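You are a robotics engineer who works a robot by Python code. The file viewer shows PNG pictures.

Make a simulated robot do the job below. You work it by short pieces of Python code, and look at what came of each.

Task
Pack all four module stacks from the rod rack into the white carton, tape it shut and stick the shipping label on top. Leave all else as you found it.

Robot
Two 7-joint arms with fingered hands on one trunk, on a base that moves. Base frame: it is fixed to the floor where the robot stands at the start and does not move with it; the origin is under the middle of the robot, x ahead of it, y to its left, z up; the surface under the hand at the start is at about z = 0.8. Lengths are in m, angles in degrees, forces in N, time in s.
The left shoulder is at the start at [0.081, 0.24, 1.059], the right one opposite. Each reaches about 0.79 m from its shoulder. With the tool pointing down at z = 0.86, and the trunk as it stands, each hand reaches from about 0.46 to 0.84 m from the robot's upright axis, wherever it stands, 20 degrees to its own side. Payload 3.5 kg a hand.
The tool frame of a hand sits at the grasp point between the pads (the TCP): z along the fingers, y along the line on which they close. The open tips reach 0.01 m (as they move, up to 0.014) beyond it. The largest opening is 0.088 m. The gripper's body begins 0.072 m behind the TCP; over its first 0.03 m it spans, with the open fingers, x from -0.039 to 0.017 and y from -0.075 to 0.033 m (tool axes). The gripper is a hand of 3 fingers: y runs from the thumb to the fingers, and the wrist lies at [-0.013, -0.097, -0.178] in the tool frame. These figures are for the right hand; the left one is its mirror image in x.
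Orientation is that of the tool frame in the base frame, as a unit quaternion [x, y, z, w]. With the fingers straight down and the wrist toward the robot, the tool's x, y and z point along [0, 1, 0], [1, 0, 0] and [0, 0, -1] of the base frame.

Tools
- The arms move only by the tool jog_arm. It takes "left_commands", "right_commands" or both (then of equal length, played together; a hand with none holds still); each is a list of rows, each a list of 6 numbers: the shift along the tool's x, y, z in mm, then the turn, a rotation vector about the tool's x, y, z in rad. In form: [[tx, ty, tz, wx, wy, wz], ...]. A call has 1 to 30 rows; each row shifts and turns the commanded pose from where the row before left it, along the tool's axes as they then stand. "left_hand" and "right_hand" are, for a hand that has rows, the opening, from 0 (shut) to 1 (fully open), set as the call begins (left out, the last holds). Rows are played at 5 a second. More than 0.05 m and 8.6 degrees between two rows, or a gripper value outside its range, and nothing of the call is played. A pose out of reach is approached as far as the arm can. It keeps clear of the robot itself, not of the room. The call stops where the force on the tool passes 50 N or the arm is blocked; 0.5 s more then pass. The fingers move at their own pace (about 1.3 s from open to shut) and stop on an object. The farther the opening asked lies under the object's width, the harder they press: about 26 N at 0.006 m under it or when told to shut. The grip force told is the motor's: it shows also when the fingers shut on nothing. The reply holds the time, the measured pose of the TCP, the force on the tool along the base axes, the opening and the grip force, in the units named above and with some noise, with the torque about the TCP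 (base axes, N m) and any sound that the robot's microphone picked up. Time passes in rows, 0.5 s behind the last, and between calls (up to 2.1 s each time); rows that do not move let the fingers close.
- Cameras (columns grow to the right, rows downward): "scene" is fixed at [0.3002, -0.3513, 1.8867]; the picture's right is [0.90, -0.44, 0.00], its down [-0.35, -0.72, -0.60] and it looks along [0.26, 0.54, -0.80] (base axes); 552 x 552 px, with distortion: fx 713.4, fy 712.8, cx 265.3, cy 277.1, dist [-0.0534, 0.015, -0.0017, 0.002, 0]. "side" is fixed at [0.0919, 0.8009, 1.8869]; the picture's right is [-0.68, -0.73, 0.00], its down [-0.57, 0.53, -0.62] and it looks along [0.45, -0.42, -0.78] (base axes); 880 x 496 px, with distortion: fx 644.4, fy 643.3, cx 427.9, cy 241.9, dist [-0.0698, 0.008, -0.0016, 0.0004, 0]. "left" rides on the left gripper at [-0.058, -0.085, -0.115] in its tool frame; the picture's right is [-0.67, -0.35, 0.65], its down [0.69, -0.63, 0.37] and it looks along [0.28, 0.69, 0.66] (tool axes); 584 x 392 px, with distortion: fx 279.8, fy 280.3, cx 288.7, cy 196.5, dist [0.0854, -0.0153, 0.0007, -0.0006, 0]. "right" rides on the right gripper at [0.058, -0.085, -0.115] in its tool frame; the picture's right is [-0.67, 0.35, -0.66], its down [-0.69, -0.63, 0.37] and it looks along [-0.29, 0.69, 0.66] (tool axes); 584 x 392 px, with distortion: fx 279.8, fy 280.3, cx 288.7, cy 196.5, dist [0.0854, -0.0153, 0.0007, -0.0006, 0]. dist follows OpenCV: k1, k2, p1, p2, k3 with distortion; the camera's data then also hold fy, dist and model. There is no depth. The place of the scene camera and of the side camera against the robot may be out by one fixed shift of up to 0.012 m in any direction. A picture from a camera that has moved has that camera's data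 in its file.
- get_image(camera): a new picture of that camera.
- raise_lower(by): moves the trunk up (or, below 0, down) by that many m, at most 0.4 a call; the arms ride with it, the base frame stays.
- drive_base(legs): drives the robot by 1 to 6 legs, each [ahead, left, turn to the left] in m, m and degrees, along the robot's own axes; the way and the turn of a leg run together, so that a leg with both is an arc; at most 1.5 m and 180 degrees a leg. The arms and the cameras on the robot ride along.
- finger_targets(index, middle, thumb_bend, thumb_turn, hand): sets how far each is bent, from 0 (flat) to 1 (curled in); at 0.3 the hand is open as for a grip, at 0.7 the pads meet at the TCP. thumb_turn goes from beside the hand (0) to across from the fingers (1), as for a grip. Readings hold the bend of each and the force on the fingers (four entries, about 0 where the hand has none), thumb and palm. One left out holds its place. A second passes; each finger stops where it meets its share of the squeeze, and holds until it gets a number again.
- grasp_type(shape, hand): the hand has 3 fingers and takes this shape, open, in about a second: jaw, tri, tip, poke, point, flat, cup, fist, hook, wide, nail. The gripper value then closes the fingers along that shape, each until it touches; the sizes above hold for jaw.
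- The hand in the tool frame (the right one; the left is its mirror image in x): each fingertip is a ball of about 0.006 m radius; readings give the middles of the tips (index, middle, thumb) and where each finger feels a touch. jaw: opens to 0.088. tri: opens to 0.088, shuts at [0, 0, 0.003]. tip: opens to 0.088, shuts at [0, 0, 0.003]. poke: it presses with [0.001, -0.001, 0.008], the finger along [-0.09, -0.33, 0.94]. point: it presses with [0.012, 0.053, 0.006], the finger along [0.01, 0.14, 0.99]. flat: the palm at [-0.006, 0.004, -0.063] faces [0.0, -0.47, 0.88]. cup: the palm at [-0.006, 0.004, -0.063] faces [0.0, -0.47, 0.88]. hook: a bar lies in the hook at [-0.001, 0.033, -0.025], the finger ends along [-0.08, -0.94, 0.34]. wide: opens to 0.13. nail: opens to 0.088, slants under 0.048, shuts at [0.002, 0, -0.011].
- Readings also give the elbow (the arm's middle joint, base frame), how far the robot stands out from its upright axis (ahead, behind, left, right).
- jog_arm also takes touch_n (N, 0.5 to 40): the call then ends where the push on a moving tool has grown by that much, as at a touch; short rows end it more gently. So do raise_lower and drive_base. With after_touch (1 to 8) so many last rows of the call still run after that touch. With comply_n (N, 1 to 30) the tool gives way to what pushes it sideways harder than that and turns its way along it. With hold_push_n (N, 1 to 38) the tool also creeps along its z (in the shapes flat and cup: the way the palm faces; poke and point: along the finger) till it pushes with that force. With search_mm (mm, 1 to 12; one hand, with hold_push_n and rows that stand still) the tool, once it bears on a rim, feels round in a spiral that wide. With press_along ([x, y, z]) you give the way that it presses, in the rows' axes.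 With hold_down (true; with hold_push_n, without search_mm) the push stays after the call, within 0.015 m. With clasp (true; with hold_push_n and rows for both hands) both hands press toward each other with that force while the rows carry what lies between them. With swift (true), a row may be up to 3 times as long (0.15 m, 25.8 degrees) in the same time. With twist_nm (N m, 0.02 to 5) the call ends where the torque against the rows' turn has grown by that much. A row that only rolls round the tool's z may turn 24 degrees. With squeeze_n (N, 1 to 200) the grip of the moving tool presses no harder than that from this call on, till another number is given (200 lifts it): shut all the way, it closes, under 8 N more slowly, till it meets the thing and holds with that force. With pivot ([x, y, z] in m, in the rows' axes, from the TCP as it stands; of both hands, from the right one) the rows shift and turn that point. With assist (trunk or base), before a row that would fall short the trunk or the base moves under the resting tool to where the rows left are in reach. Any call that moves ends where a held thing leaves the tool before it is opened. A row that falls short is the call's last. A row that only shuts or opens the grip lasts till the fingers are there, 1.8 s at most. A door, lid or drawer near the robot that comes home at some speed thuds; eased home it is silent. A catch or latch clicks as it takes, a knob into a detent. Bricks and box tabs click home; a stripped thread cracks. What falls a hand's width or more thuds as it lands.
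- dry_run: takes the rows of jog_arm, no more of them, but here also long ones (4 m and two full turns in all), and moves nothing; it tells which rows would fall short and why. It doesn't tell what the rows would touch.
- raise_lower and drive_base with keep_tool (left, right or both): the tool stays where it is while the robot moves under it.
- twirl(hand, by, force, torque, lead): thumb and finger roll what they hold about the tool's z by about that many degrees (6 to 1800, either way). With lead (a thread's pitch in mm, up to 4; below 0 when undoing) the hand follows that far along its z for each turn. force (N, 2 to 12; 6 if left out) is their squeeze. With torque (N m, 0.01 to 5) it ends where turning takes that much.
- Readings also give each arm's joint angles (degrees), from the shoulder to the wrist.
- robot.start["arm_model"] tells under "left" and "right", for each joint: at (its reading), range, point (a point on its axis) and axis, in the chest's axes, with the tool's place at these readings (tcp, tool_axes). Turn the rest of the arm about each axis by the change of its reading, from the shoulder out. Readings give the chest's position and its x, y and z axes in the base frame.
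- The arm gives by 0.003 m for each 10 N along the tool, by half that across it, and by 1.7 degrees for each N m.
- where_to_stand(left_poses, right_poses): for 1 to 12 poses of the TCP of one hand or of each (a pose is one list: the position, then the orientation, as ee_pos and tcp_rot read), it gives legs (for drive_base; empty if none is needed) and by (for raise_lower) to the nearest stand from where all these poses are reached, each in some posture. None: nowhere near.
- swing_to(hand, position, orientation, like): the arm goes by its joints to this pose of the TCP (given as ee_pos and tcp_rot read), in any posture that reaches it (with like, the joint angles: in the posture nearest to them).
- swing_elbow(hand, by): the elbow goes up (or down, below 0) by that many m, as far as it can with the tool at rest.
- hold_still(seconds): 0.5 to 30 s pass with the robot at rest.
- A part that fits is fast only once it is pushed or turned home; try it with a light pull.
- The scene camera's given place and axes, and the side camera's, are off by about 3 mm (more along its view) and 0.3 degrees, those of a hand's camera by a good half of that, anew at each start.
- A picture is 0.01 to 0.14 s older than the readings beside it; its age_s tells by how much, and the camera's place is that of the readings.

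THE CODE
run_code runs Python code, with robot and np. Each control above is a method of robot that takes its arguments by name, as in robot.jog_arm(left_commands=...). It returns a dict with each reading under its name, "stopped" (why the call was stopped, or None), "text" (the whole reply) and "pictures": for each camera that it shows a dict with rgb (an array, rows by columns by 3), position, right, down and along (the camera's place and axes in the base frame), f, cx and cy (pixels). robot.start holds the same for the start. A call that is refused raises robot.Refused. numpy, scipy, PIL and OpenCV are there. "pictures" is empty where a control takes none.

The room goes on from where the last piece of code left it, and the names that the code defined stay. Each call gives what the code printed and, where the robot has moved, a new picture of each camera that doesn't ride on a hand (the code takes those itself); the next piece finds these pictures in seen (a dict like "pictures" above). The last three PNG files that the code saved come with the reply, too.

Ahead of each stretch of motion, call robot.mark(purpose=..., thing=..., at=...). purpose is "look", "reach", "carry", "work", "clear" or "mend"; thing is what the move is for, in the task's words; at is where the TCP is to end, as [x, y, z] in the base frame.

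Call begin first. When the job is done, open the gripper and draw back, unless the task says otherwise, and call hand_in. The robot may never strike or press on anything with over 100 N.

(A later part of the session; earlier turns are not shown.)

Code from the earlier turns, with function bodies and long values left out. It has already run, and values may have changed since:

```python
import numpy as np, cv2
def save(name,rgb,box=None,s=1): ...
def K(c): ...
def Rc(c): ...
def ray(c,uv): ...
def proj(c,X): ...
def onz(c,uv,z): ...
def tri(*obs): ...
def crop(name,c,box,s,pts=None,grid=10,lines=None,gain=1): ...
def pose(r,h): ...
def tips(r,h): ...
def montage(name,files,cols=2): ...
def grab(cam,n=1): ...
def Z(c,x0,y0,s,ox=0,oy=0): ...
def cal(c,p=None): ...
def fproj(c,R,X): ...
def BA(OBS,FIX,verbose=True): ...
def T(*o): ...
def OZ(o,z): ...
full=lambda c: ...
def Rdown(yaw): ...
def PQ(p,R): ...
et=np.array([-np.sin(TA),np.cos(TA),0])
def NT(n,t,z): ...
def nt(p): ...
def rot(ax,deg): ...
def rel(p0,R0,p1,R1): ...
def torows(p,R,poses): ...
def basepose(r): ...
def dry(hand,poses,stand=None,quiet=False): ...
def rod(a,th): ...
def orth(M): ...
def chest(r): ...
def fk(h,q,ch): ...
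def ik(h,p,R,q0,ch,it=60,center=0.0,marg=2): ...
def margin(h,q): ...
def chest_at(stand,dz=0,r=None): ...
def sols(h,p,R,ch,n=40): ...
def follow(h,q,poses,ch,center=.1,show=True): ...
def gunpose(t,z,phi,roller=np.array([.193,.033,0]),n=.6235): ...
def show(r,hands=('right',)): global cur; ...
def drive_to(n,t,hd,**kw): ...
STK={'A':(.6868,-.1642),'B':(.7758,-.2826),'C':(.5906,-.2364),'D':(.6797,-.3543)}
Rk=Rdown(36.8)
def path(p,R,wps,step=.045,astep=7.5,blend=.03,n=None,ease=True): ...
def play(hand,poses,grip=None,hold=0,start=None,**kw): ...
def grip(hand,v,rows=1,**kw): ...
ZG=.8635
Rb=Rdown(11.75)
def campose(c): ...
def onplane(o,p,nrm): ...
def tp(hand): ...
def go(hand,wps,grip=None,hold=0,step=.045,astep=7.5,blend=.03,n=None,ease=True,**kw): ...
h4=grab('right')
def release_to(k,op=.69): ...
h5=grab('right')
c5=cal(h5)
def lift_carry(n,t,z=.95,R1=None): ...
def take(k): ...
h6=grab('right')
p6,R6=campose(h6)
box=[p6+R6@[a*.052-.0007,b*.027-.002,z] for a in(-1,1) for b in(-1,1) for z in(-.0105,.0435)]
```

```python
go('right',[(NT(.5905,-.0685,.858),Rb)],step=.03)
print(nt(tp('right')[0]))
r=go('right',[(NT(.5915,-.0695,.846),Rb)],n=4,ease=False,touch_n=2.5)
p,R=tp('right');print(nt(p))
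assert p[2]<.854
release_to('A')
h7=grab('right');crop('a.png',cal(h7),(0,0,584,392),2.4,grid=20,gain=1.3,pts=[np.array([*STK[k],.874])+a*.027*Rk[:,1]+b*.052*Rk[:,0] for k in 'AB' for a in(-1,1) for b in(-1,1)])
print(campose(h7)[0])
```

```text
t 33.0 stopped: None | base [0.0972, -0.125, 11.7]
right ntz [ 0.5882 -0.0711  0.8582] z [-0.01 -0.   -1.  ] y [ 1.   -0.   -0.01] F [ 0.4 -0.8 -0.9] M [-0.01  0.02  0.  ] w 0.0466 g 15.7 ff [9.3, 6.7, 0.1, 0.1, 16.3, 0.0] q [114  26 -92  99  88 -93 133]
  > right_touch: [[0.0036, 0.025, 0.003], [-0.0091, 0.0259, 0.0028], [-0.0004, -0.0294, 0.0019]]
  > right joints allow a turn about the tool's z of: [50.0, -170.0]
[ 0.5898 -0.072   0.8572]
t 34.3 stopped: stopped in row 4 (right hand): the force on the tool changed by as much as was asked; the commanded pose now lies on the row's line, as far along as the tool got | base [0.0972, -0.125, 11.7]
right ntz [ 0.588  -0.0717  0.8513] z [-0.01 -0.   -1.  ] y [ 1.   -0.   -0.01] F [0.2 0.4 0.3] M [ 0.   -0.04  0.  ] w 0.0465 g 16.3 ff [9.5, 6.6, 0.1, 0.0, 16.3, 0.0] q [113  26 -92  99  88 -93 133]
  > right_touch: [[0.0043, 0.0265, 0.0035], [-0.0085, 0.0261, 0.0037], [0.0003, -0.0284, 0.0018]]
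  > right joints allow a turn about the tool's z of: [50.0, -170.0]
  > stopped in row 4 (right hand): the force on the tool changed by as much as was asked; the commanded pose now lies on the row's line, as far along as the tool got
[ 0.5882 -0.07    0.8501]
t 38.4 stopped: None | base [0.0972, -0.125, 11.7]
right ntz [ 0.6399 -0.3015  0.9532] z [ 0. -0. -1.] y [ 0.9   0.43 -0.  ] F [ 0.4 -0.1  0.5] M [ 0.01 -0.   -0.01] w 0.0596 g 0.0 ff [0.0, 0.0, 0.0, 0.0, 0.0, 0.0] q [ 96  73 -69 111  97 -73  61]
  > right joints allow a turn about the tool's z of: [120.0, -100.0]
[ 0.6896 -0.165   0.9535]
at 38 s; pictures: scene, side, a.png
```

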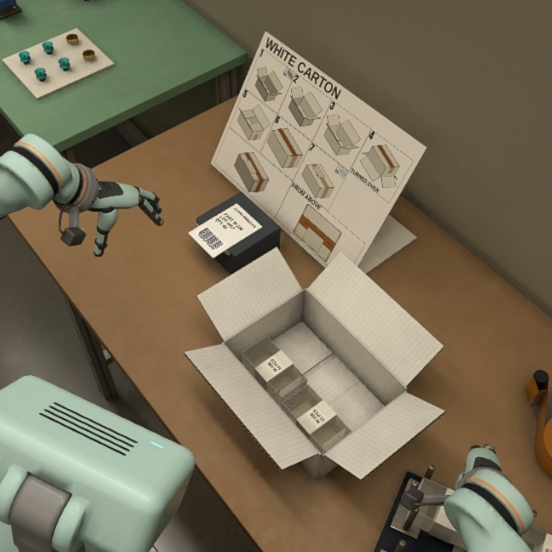

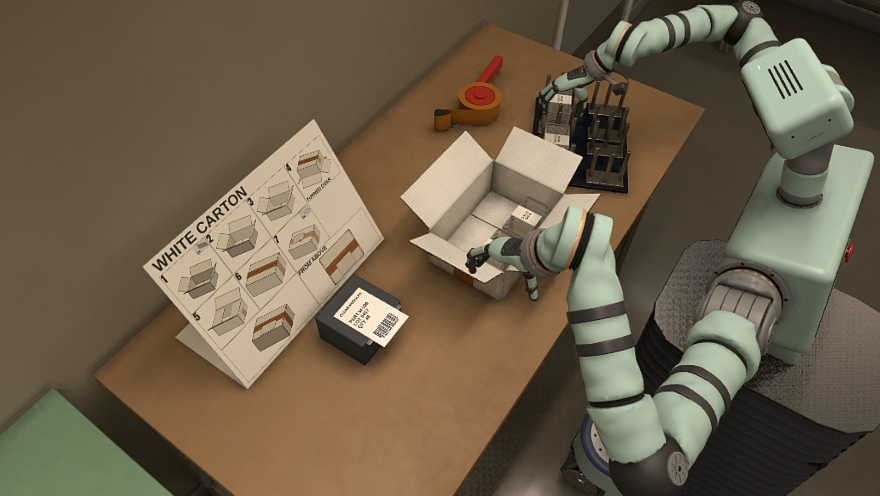

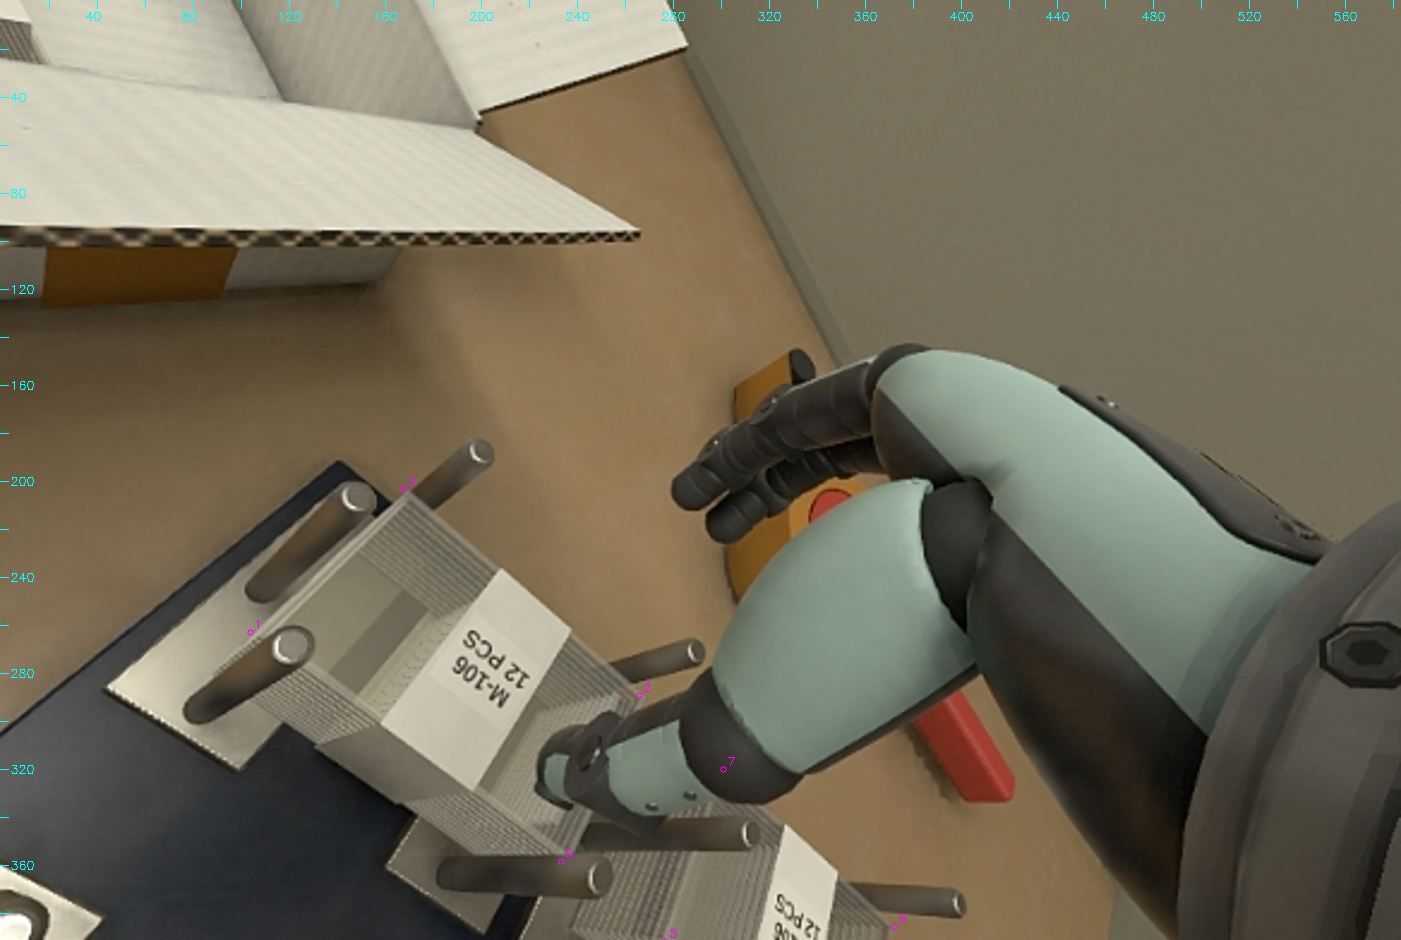

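```python
sc7=grab('scene')
def boxl(c,a,b,z,yaw=11.75):
    R=Rdown(yaw);return [NT(c[0],c[1],z)+i*a*R[:,1]+j*b*R[:,0] for i,j in[(-1,-1),(-1,1),(1,1),(1,-1),(-1,-1)]]
crop('a.png',cal(sc7),(210,280,420,480),6,gain=1.3,lines=[boxl((.5893,.0445),.027,.052,.861),boxl((.5858,-.0685),.027,.052,.861),boxl((.6245,-.0115),.084,.1185,.9035)])
take('A')
```

```text
t 39.8 stopped: None | base [0.0972, -0.125, 11.7]
right ntz [ 0.639  -0.2982  0.8628] z [-0. -0. -1.] y [ 0.91  0.42 -0.  ] F [-0.5 -0.2 -0.3] M [-0.03 -0.03  0.01] w 0.0719 g 0.0 ff [0.1, 0.1, 0.0, 0.0, 0.1, 0.1] q [ 86  69 -71 112  81 -66  65]
  > right joints allow a turn about the tool's z of: [80.0, -120.0]
at [ 0.6886 -0.1612  0.8626] want (0.6868, -0.1642)
t 41.5 stopped: None | base [0.0972, -0.125, 11.7]
right ntz [ 0.6388 -0.2985  0.8633] z [-0. -0. -1.] y [ 0.91  0.42 -0.  ] F [-1.4  0.4  0.8] M [-0.02 -0.02 -0.05] w 0.0492 g 15.8 ff [9.3, 4.6, 0.1, 0.0, 15.6, 0.0] q [ 86  69 -71 112  81 -66  65]
  > left_mean force: [0.05, -0.26, -0.14]
  > right_mean force: [-0.77, -0.31, 0.29]
  > right_touch: [[0.0054, 0.0272, 0.0045], [-0.0094, 0.0264, 0.0042], [-0.0003, -0.0292, 0.0021]]
  > right joints allow a turn about the tool's z of: [80.0, -120.0]
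at 42 s; pictures: scene, side, a.png
```

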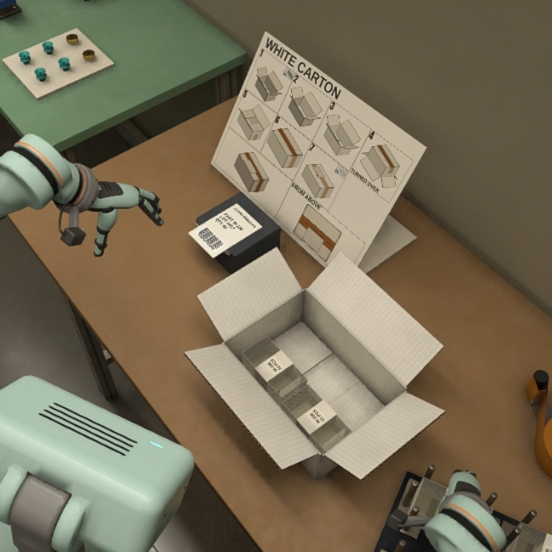

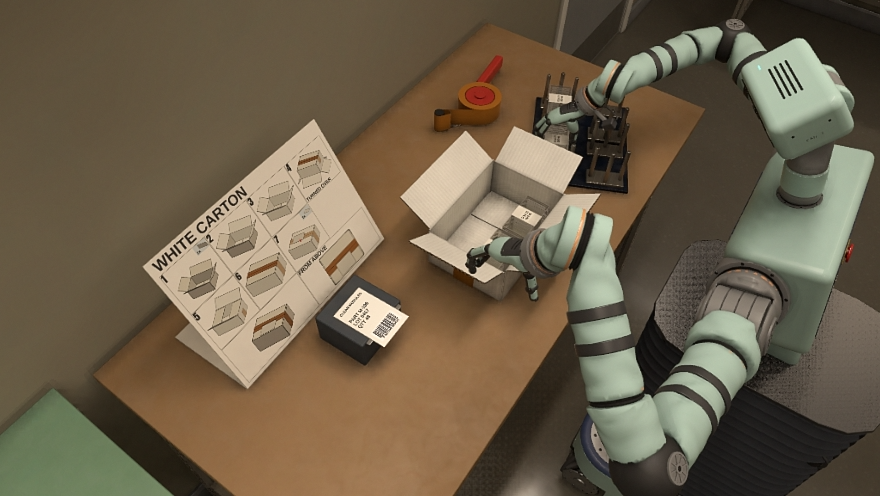

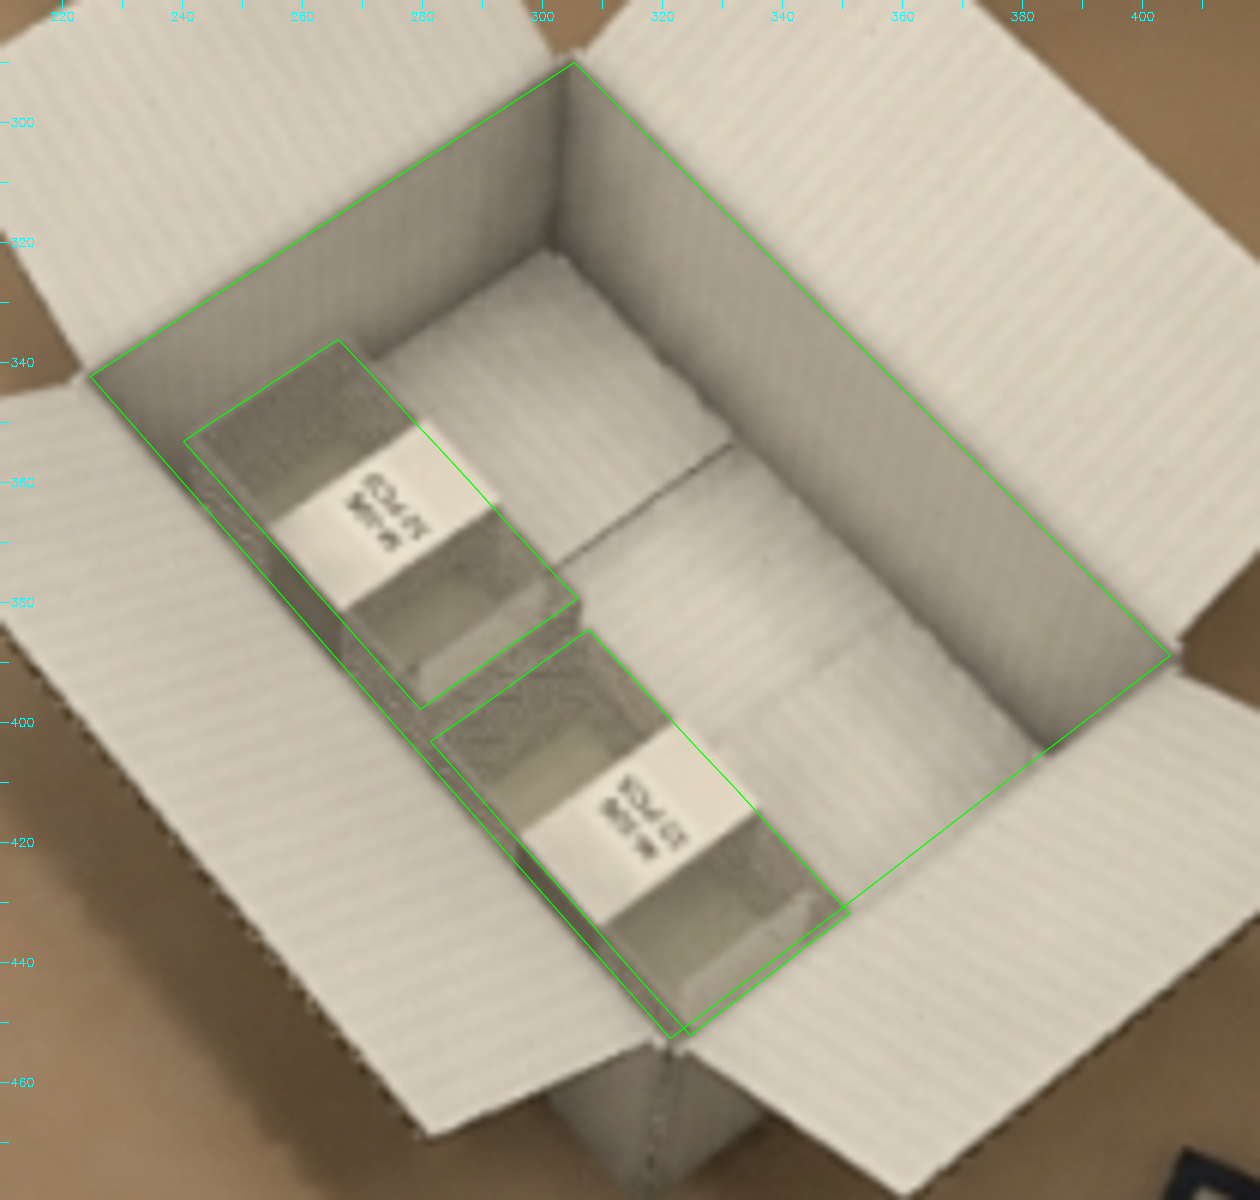

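```python
robot.mark(purpose='carry',thing='module stack',at=list(NT(.646,.046,.85)))
lift_carry(.651,.046,.93)
h8=grab('right');p8,R8=campose(h8);print(nt(p8))
def heldbox(p,R,dx=-.0007,dy=-.002): return [p+R@[a*.052+dx,b*.027+dy,z] for a in(-1,1) for b in(-1,1) for z in(-.0105,.0435)]
crop('a.png',cal(h8),(0,0,584,392),2,grid=20,gain=1.3,pts=heldbox(p8,R8),lines=[boxl((.59,.0445),.027,.052,.861)])
```

```text
t 45.8 stopped: None | base [0.0972, -0.125, 11.7]
right ntz [0.6455 0.0436 0.9291] z [ 0.01 -0.   -1.  ] y [1.   0.01 0.01] F [-0.1  0.1 -0.9] M [ 0.02  0.04 -0.01] w 0.047 g 15.9 ff [10.9, 5.1, 0.0, 0.0, 16.0, 0.0] q [119   4 -82  56  95 -93 109]
  > right_touch: [[0.0048, 0.0272, 0.003], [-0.0085, 0.0268, 0.0037], [0.0005, -0.0285, 0.0017]]
  > right joints allow a turn about the tool's z of: [0.0, -90.0]
[0.6463 0.0445 0.9281]
at 46 s; pictures: scene, side, a.png
```

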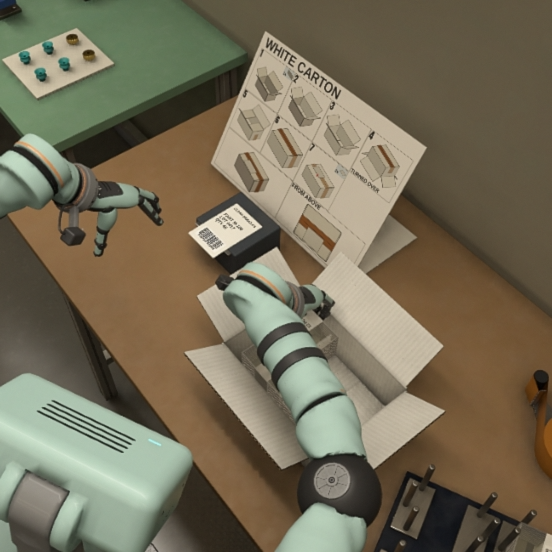

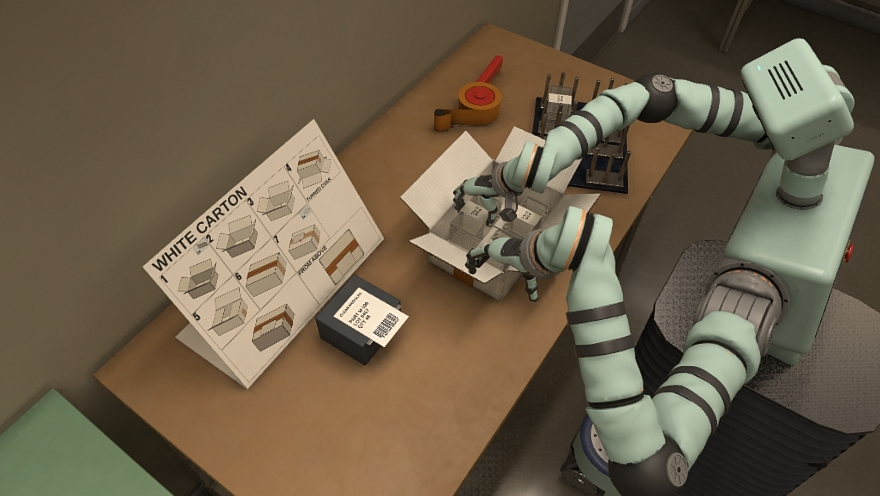

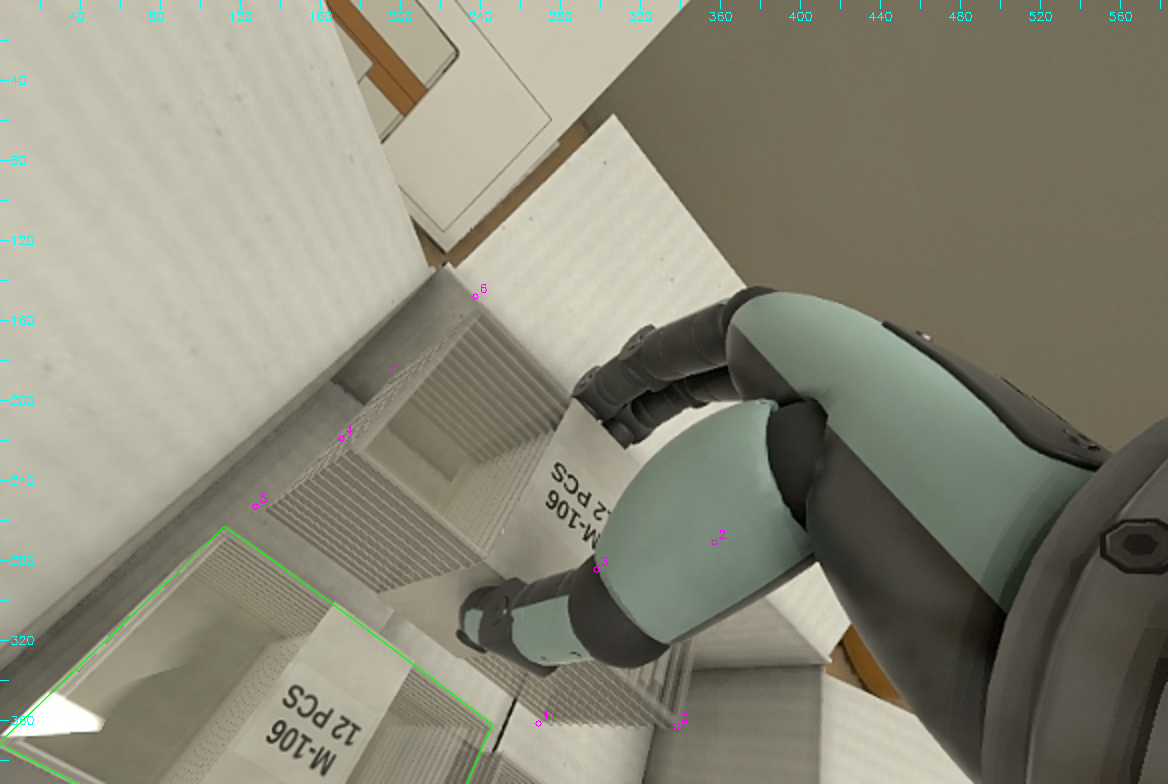

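```python
s=tp('right')
ps=[(NT(*v),Rb) for v in [(.649,.047,.918),(.650,.049,.902),(.649,.049,.890),(.647,.049,.883),(.642,.049,.881),(.635,.049,.881),(.629,.049,.881),(.6255,.049,.881)]]
play('right',ps,start=s)
h9=grab('right');p9,R9=campose(h9);print(nt(p9))
crop('a.png',cal(h9),(0,0,584,392),2,grid=20,gain=1.3,pts=heldbox(p9,R9,-.0047),lines=[boxl((.5685,.0445),.027,.052,.861),boxl((.6245,-.0115),.084,.1185,.9035)])
```

```text
t 47.9 stopped: None | base [0.0972, -0.125, 11.7]
right ntz [0.6264 0.0485 0.8796] z [-0. -0. -1.] y [ 1. -0. -0.] F [ 0.4 -0.8 -0.2] M [-0.03  0.01  0.02] w 0.0471 g 15.9 ff [11.1, 5.2, 0.0, 0.1, 16.0, 0.0] q [115   3 -85  60  92 -92 115]
  > right_touch: [[0.0058, 0.0272, 0.0026], [-0.009, 0.0268, 0.0041], [0.0006, -0.0295, 0.0016]]
  > right joints allow a turn about the tool's z of: [0.0, -100.0]
[0.6283 0.0499 0.879 ]
at 48 s; pictures: scene, side, a.png
```

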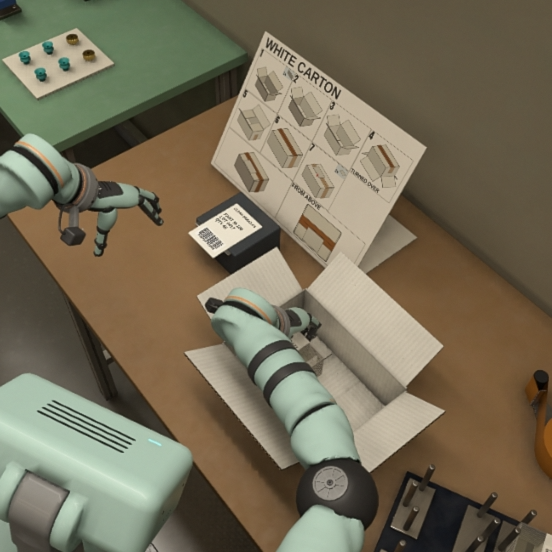

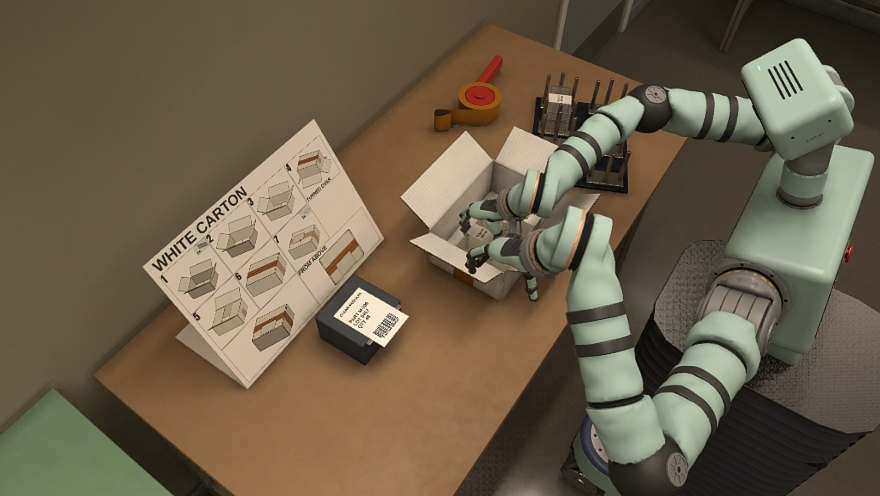

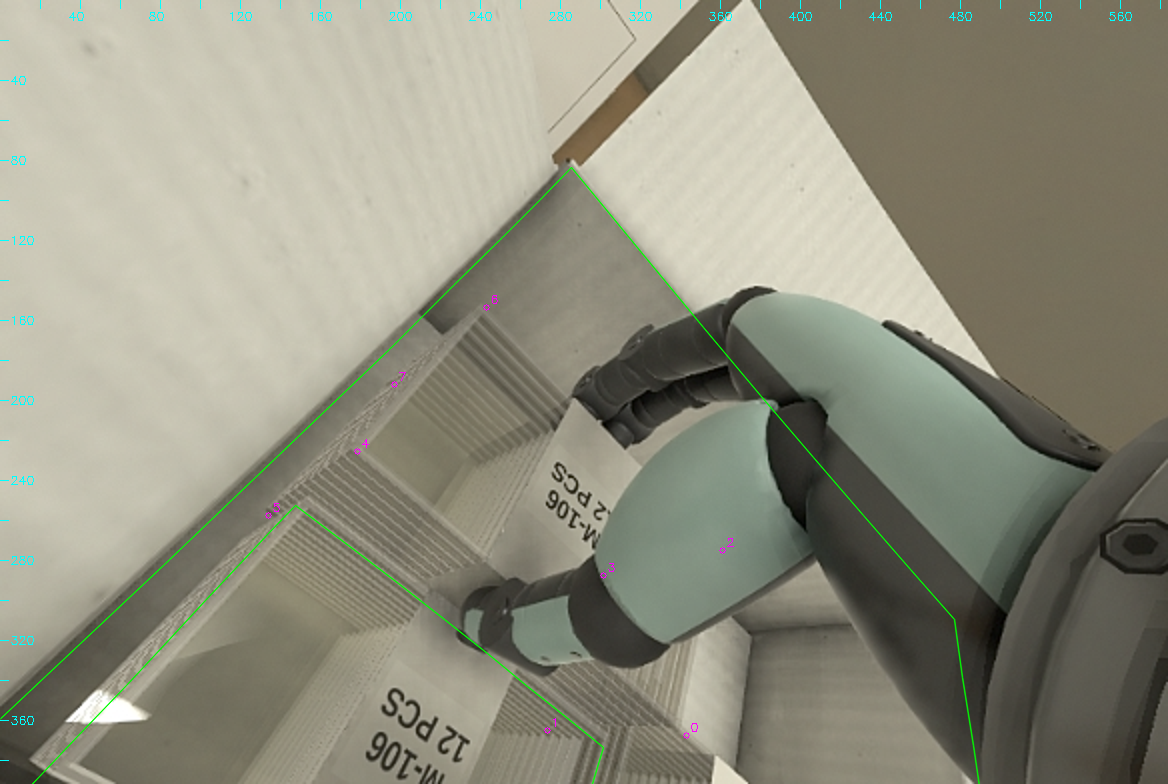

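```python
s=tp('right')
ps=[(NT(*v),Rb) for v in [(.635,.0495,.879),(.644,.0495,.878),(.646,.0495,.871),(.646,.0495,.863),(.646,.0495,.857)]]
play('right',ps,start=s)
p,R=tp('right');print(nt(p))
r=play('right',[(p-[0,0,d],R) for d in(.003,.006,.009,.012)],start=(p,R),touch_n=2.5)
p,R=tp('right');print(nt(p))
h10=grab('right');crop('a.png',cal(h10),(0,0,584,392),2,grid=20,gain=1.3)
assert p[2]<.854
release_to('B',.68)
h11=grab('right');crop('b.png',cal(h11),(0,0,584,392),2.4,grid=20,gain=1.3,pts=[np.array([*STK[k],.874])+a*.027*Rk[:,1]+b*.052*Rk[:,0] for k in 'B' for a in(-1,1) for b in(-1,1)])
print(campose(h11)[0])
```

```text
t 49.2 stopped: None | base [0.0972, -0.125, 11.7]
right ntz [0.6452 0.0487 0.8583] z [ 0. -0. -1.] y [ 1. -0.  0.] F [ 0.3  0.1 -0.9] M [ 0.02 -0.    0.03] w 0.0471 g 15.6 ff [11.0, 5.2, 0.1, 0.1, 16.1, 0.0] q [112   0 -86  54  88 -88 110]
  > right_touch: [[0.0055, 0.0273, 0.0031], [-0.0084, 0.0269, 0.0042], [-0.0001, -0.0288, 0.0031]]
  > right joints allow a turn about the tool's z of: [0.0, -90.0]
[0.6448 0.0482 0.8576]
t 50.4 stopped: stopped in row 4 (right hand): the force on the tool changed by as much as was asked; the commanded pose now lies on the row's line, as far along as the tool got | base [0.0972, -0.125, 11.7]
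right ntz [0.6441 0.0486 0.8546] z [ 0. -0. -1.] y [ 1. -0.  0.] F [-0.2  0.  -2.1] M [ 0.02 -0.   -0.02] w 0.0471 g 15.8 ff [10.9, 5.2, 0.0, 0.0, 16.0, 0.0] q [112   0 -86  54  87 -88 111]
  > right_touch: [[0.0051, 0.027, 0.0022], [-0.0086, 0.0269, 0.0036], [-0.0002, -0.0292, 0.0023]]
  > right joints allow a turn about the tool's z of: [10.0, -90.0]
  > stopped in row 4 (right hand): the force on the tool changed by as much as was asked; the commanded pose now lies on the row's line, as far along as the tool got
[0.6457 0.049  0.8526]
t 56.3 stopped: None | base [0.0972, -0.125, 11.7]
right ntz [ 0.7031 -0.4337  0.9509] z [-0.  0. -1.] y [ 0.9   0.43 -0.  ] F [-0.1  0.   0.5] M [-0.02  0.   -0.02] w 0.0602 g 0.1 ff [0.0, 0.1, 0.0, 0.0, 0.0, 0.0] q [ 83  77 -56  90 108 -71  28]
  > right joints allow a turn about the tool's z of: [130.0, -80.0]
[ 0.7779 -0.2804  0.9512]
at 56 s; pictures: scene, side, a.png, b.png
```

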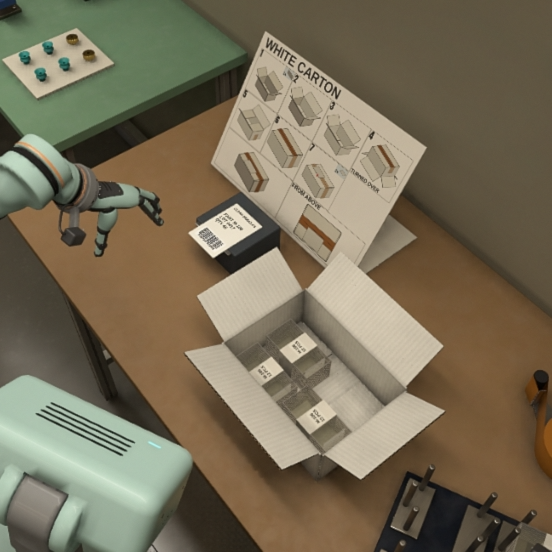

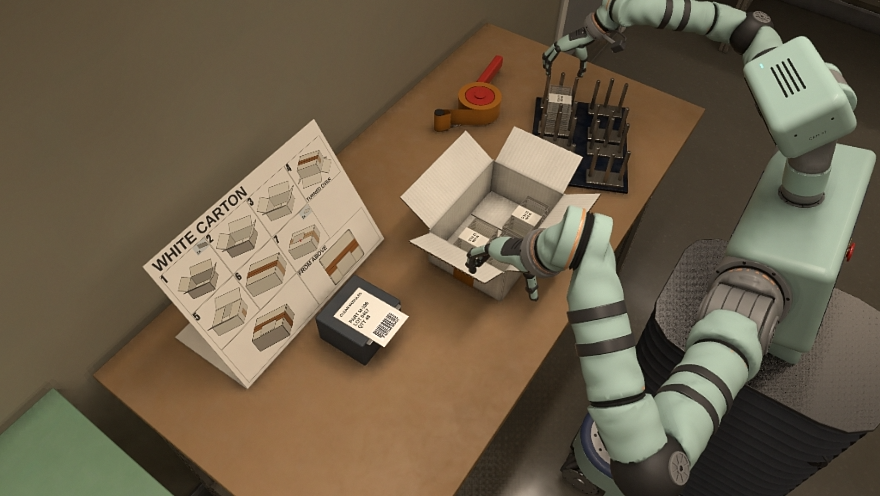

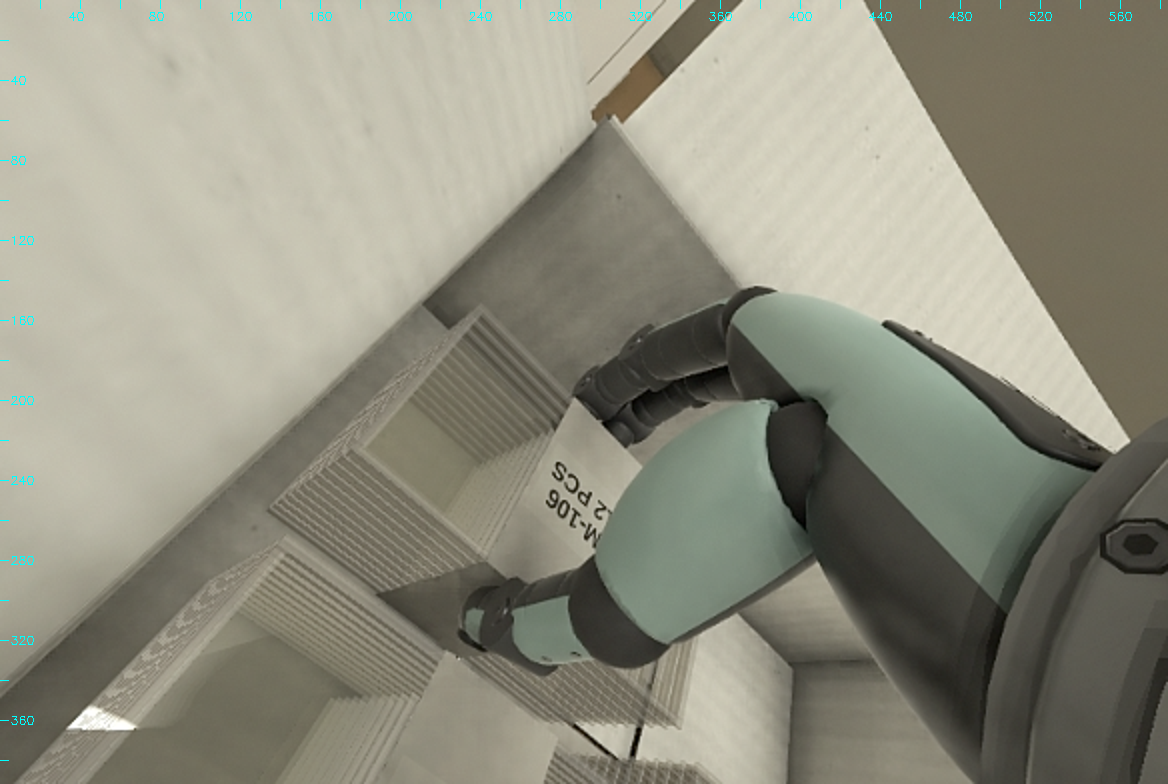

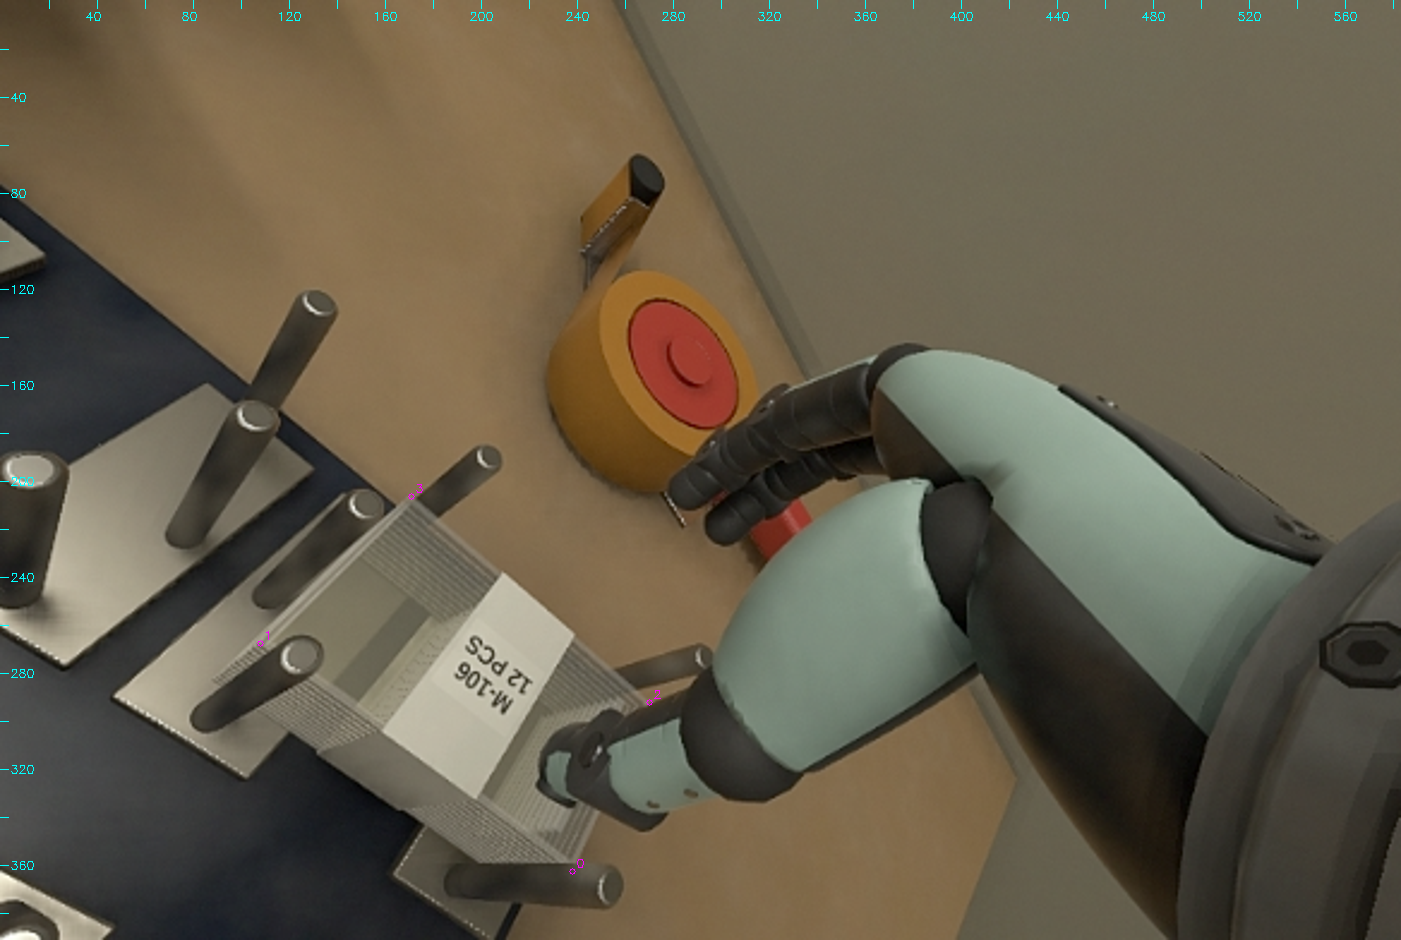

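```python
sc11=grab('scene')
take('B')
h12=grab('right')
crop('b.png',cal(h12),(250,40,470,230),6,grid=10,gain=1.6)
robot.mark(purpose='carry',thing='module stack',at=list(NT(.646,-.068,.85)))
lift_carry(.65,-.068,.93)
h13=grab('right');p13,R13=campose(h13);print(nt(p13))
crop('a.png',cal(h13),(0,0,584,392),2,grid=20,gain=1.3,pts=heldbox(p13,R13),lines=[boxl((.586,-.0685),.027,.052,.861),boxl((.6437,.0443),.027,.052,.861)])
```

```text
t 57.5 stopped: None | base [0.0972, -0.125, 11.7]
right ntz [ 0.7015 -0.4348  0.8652] z [ 0.   -0.01 -1.  ] y [0.91 0.42 0.  ] F [-0.3  0.2 -0.7] M [-0.01  0.01 -0.01] w 0.0739 g 0.1 ff [0.0, 0.1, 0.0, 0.0, 0.0, 0.0] q [ 73  74 -57  91  97 -60  27]
  > right joints allow a turn about the tool's z of: [110.0, -90.0]
at [ 0.7777 -0.2832  0.8645] want (0.7758, -0.2826)
t 59.2 stopped: None | base [0.0972, -0.125, 11.7]
right ntz [ 0.7013 -0.4348  0.8655] z [ 0.   -0.01 -1.  ] y [0.91 0.42 0.  ] F [-0.5 -0.2  0.1] M [-0.04  0.03  0.05] w 0.0504 g 15.9 ff [9.8, 5.5, 0.0, 0.1, 15.8, 0.0] q [ 73  74 -57  91  97 -60  27]
  > left_mean force: [0.15, -0.26, -0.14]
  > right_mean force: [-0.47, -0.26, 0.02]
  > right_touch: [[0.0045, 0.0286, 0.0043], [-0.0086, 0.0288, 0.0025], [0.0, -0.028, 0.0025]]
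  > right joints allow a turn about the tool's z of: [110.0, -90.0]
t 63.9 stopped: None | base [0.0972, -0.125, 11.7]
right ntz [ 0.6477 -0.0677  0.928 ] z [-0. -0. -1.] y [ 1.    0.01 -0.  ] F [ 0.7  0.4 -0.6] M [0.01 0.02 0.  ] w 0.048 g 16.2 ff [10.1, 5.5, 0.1, 0.0, 15.6, 0.1] q [113  27 -82  86  93 -96 116]
  > right_touch: [[0.005, 0.0285, 0.003], [-0.0096, 0.0281, 0.0029], [0.0003, -0.028, 0.0028]]
  > right joints allow a turn about the tool's z of: [50.0, -120.0]
[ 0.6462 -0.0671  0.9266]
at 64 s; pictures: scene, side, b.png, a.png
```

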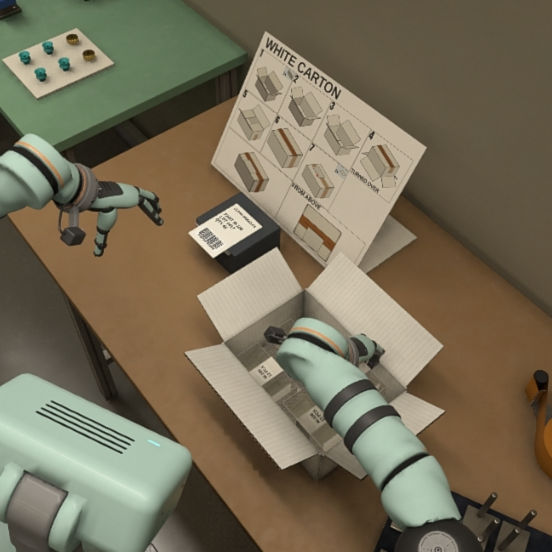

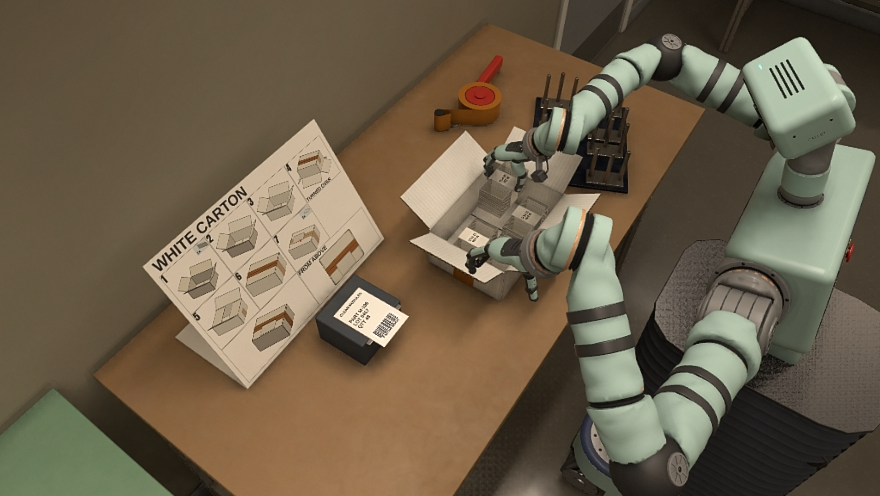

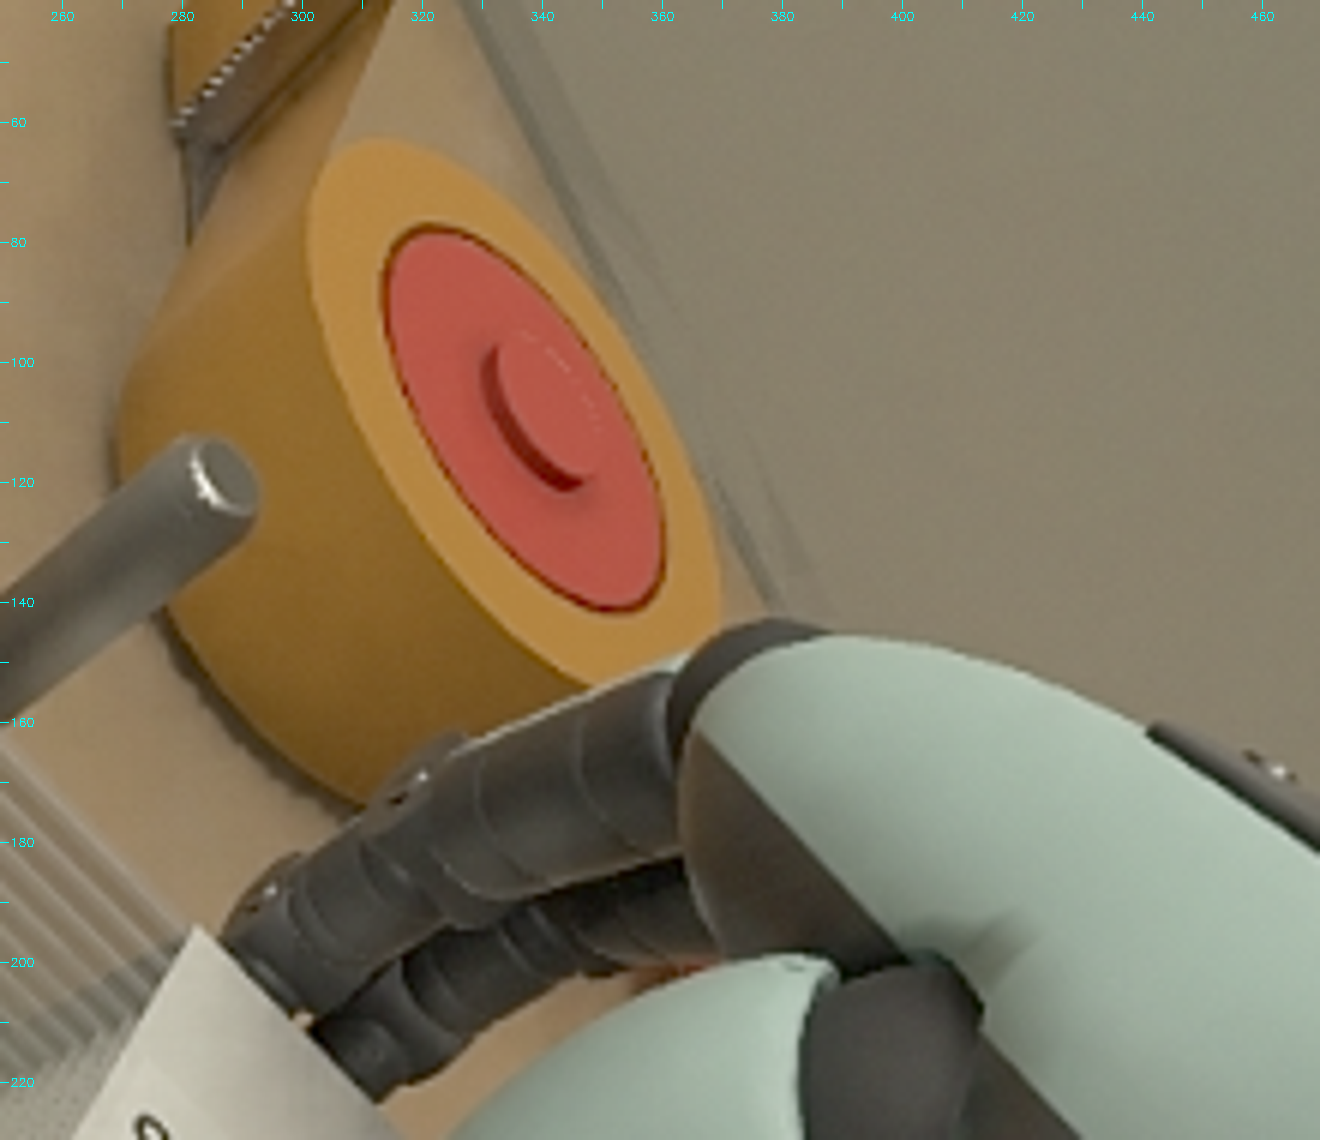

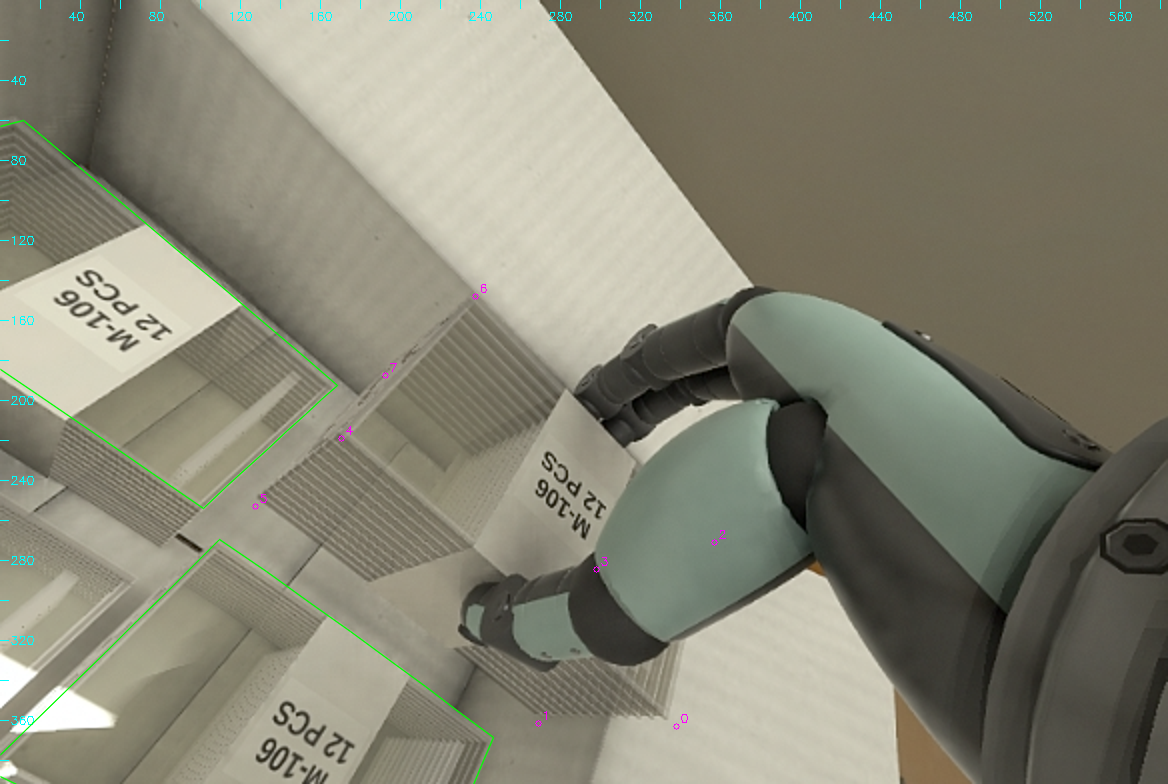

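```python
s=tp('right');t_=-.0675
ps=[(NT(n_,t_,z_),Rb) for n_,z_ in [(.646,.916),(.646,.900),(.645,.888),(.643,.882),(.637,.881),(.631,.881),(.626,.881),(.6235,.881),(.6235,.881),(.632,.881),(.642,.879),(.645,.872),(.645,.864),(.645,.858)]]
play('right',ps,start=s)
p,R=tp('right');print(nt(p))
r=play('right',[(p-[0,0,d],R) for d in(.003,.006,.009,.012)],start=(p,R),touch_n=3)
p,R=tp('right');print(nt(p))
h14=grab('right');crop('a.png',cal(h14),(0,0,584,392),2,grid=20,gain=1.3)
```

```text
t 67.2 stopped: None | base [0.0972, -0.125, 11.7]
right ntz [ 0.6444 -0.069   0.858 ] z [-0. -0. -1.] y [ 1.    0.01 -0.  ] F [ 0.8  0.  -0.5] M [-0.01 -0.02 -0.01] w 0.0474 g 15.7 ff [10.1, 5.6, 0.0, 0.0, 15.7, 0.0] q [106  24 -85  86  84 -92 118]
  > right_touch: [[0.005, 0.0278, 0.0037], [-0.0086, 0.0283, 0.0031], [0.0001, -0.0276, 0.0032]]
  > right joints allow a turn about the tool's z of: [60.0, -130.0]
[ 0.6461 -0.0679  0.8581]
t 68.4 stopped: stopped in row 4 (right hand): the force on the tool changed by as much as was asked; the commanded pose now lies on the row's line, as far along as the tool got | base [0.0972, -0.125, 11.7]
right ntz [ 0.644  -0.0698  0.8544] z [-0. -0. -1.] y [ 1.    0.01 -0.  ] F [-0.3 -0.9 -0.5] M [-0.02 -0.03 -0.01] w 0.047 g 16.1 ff [9.6, 5.4, 0.0, 0.1, 15.2, 0.0] q [106  24 -85  86  83 -92 119]
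  > right_touch: [[0.0051, 0.027, 0.0035], [-0.009, 0.0287, 0.0034], [-0.0009, -0.0289, 0.003]]
  > right joints allow a turn about the tool's z of: [60.0, -130.0]
  > stopped in row 4 (right hand): the force on the tool changed by as much as was asked; the commanded pose now lies on the row's line, as far along as the tool got
[ 0.646  -0.0688  0.8539]
at 68 s; pictures: scene, side, a.png
```

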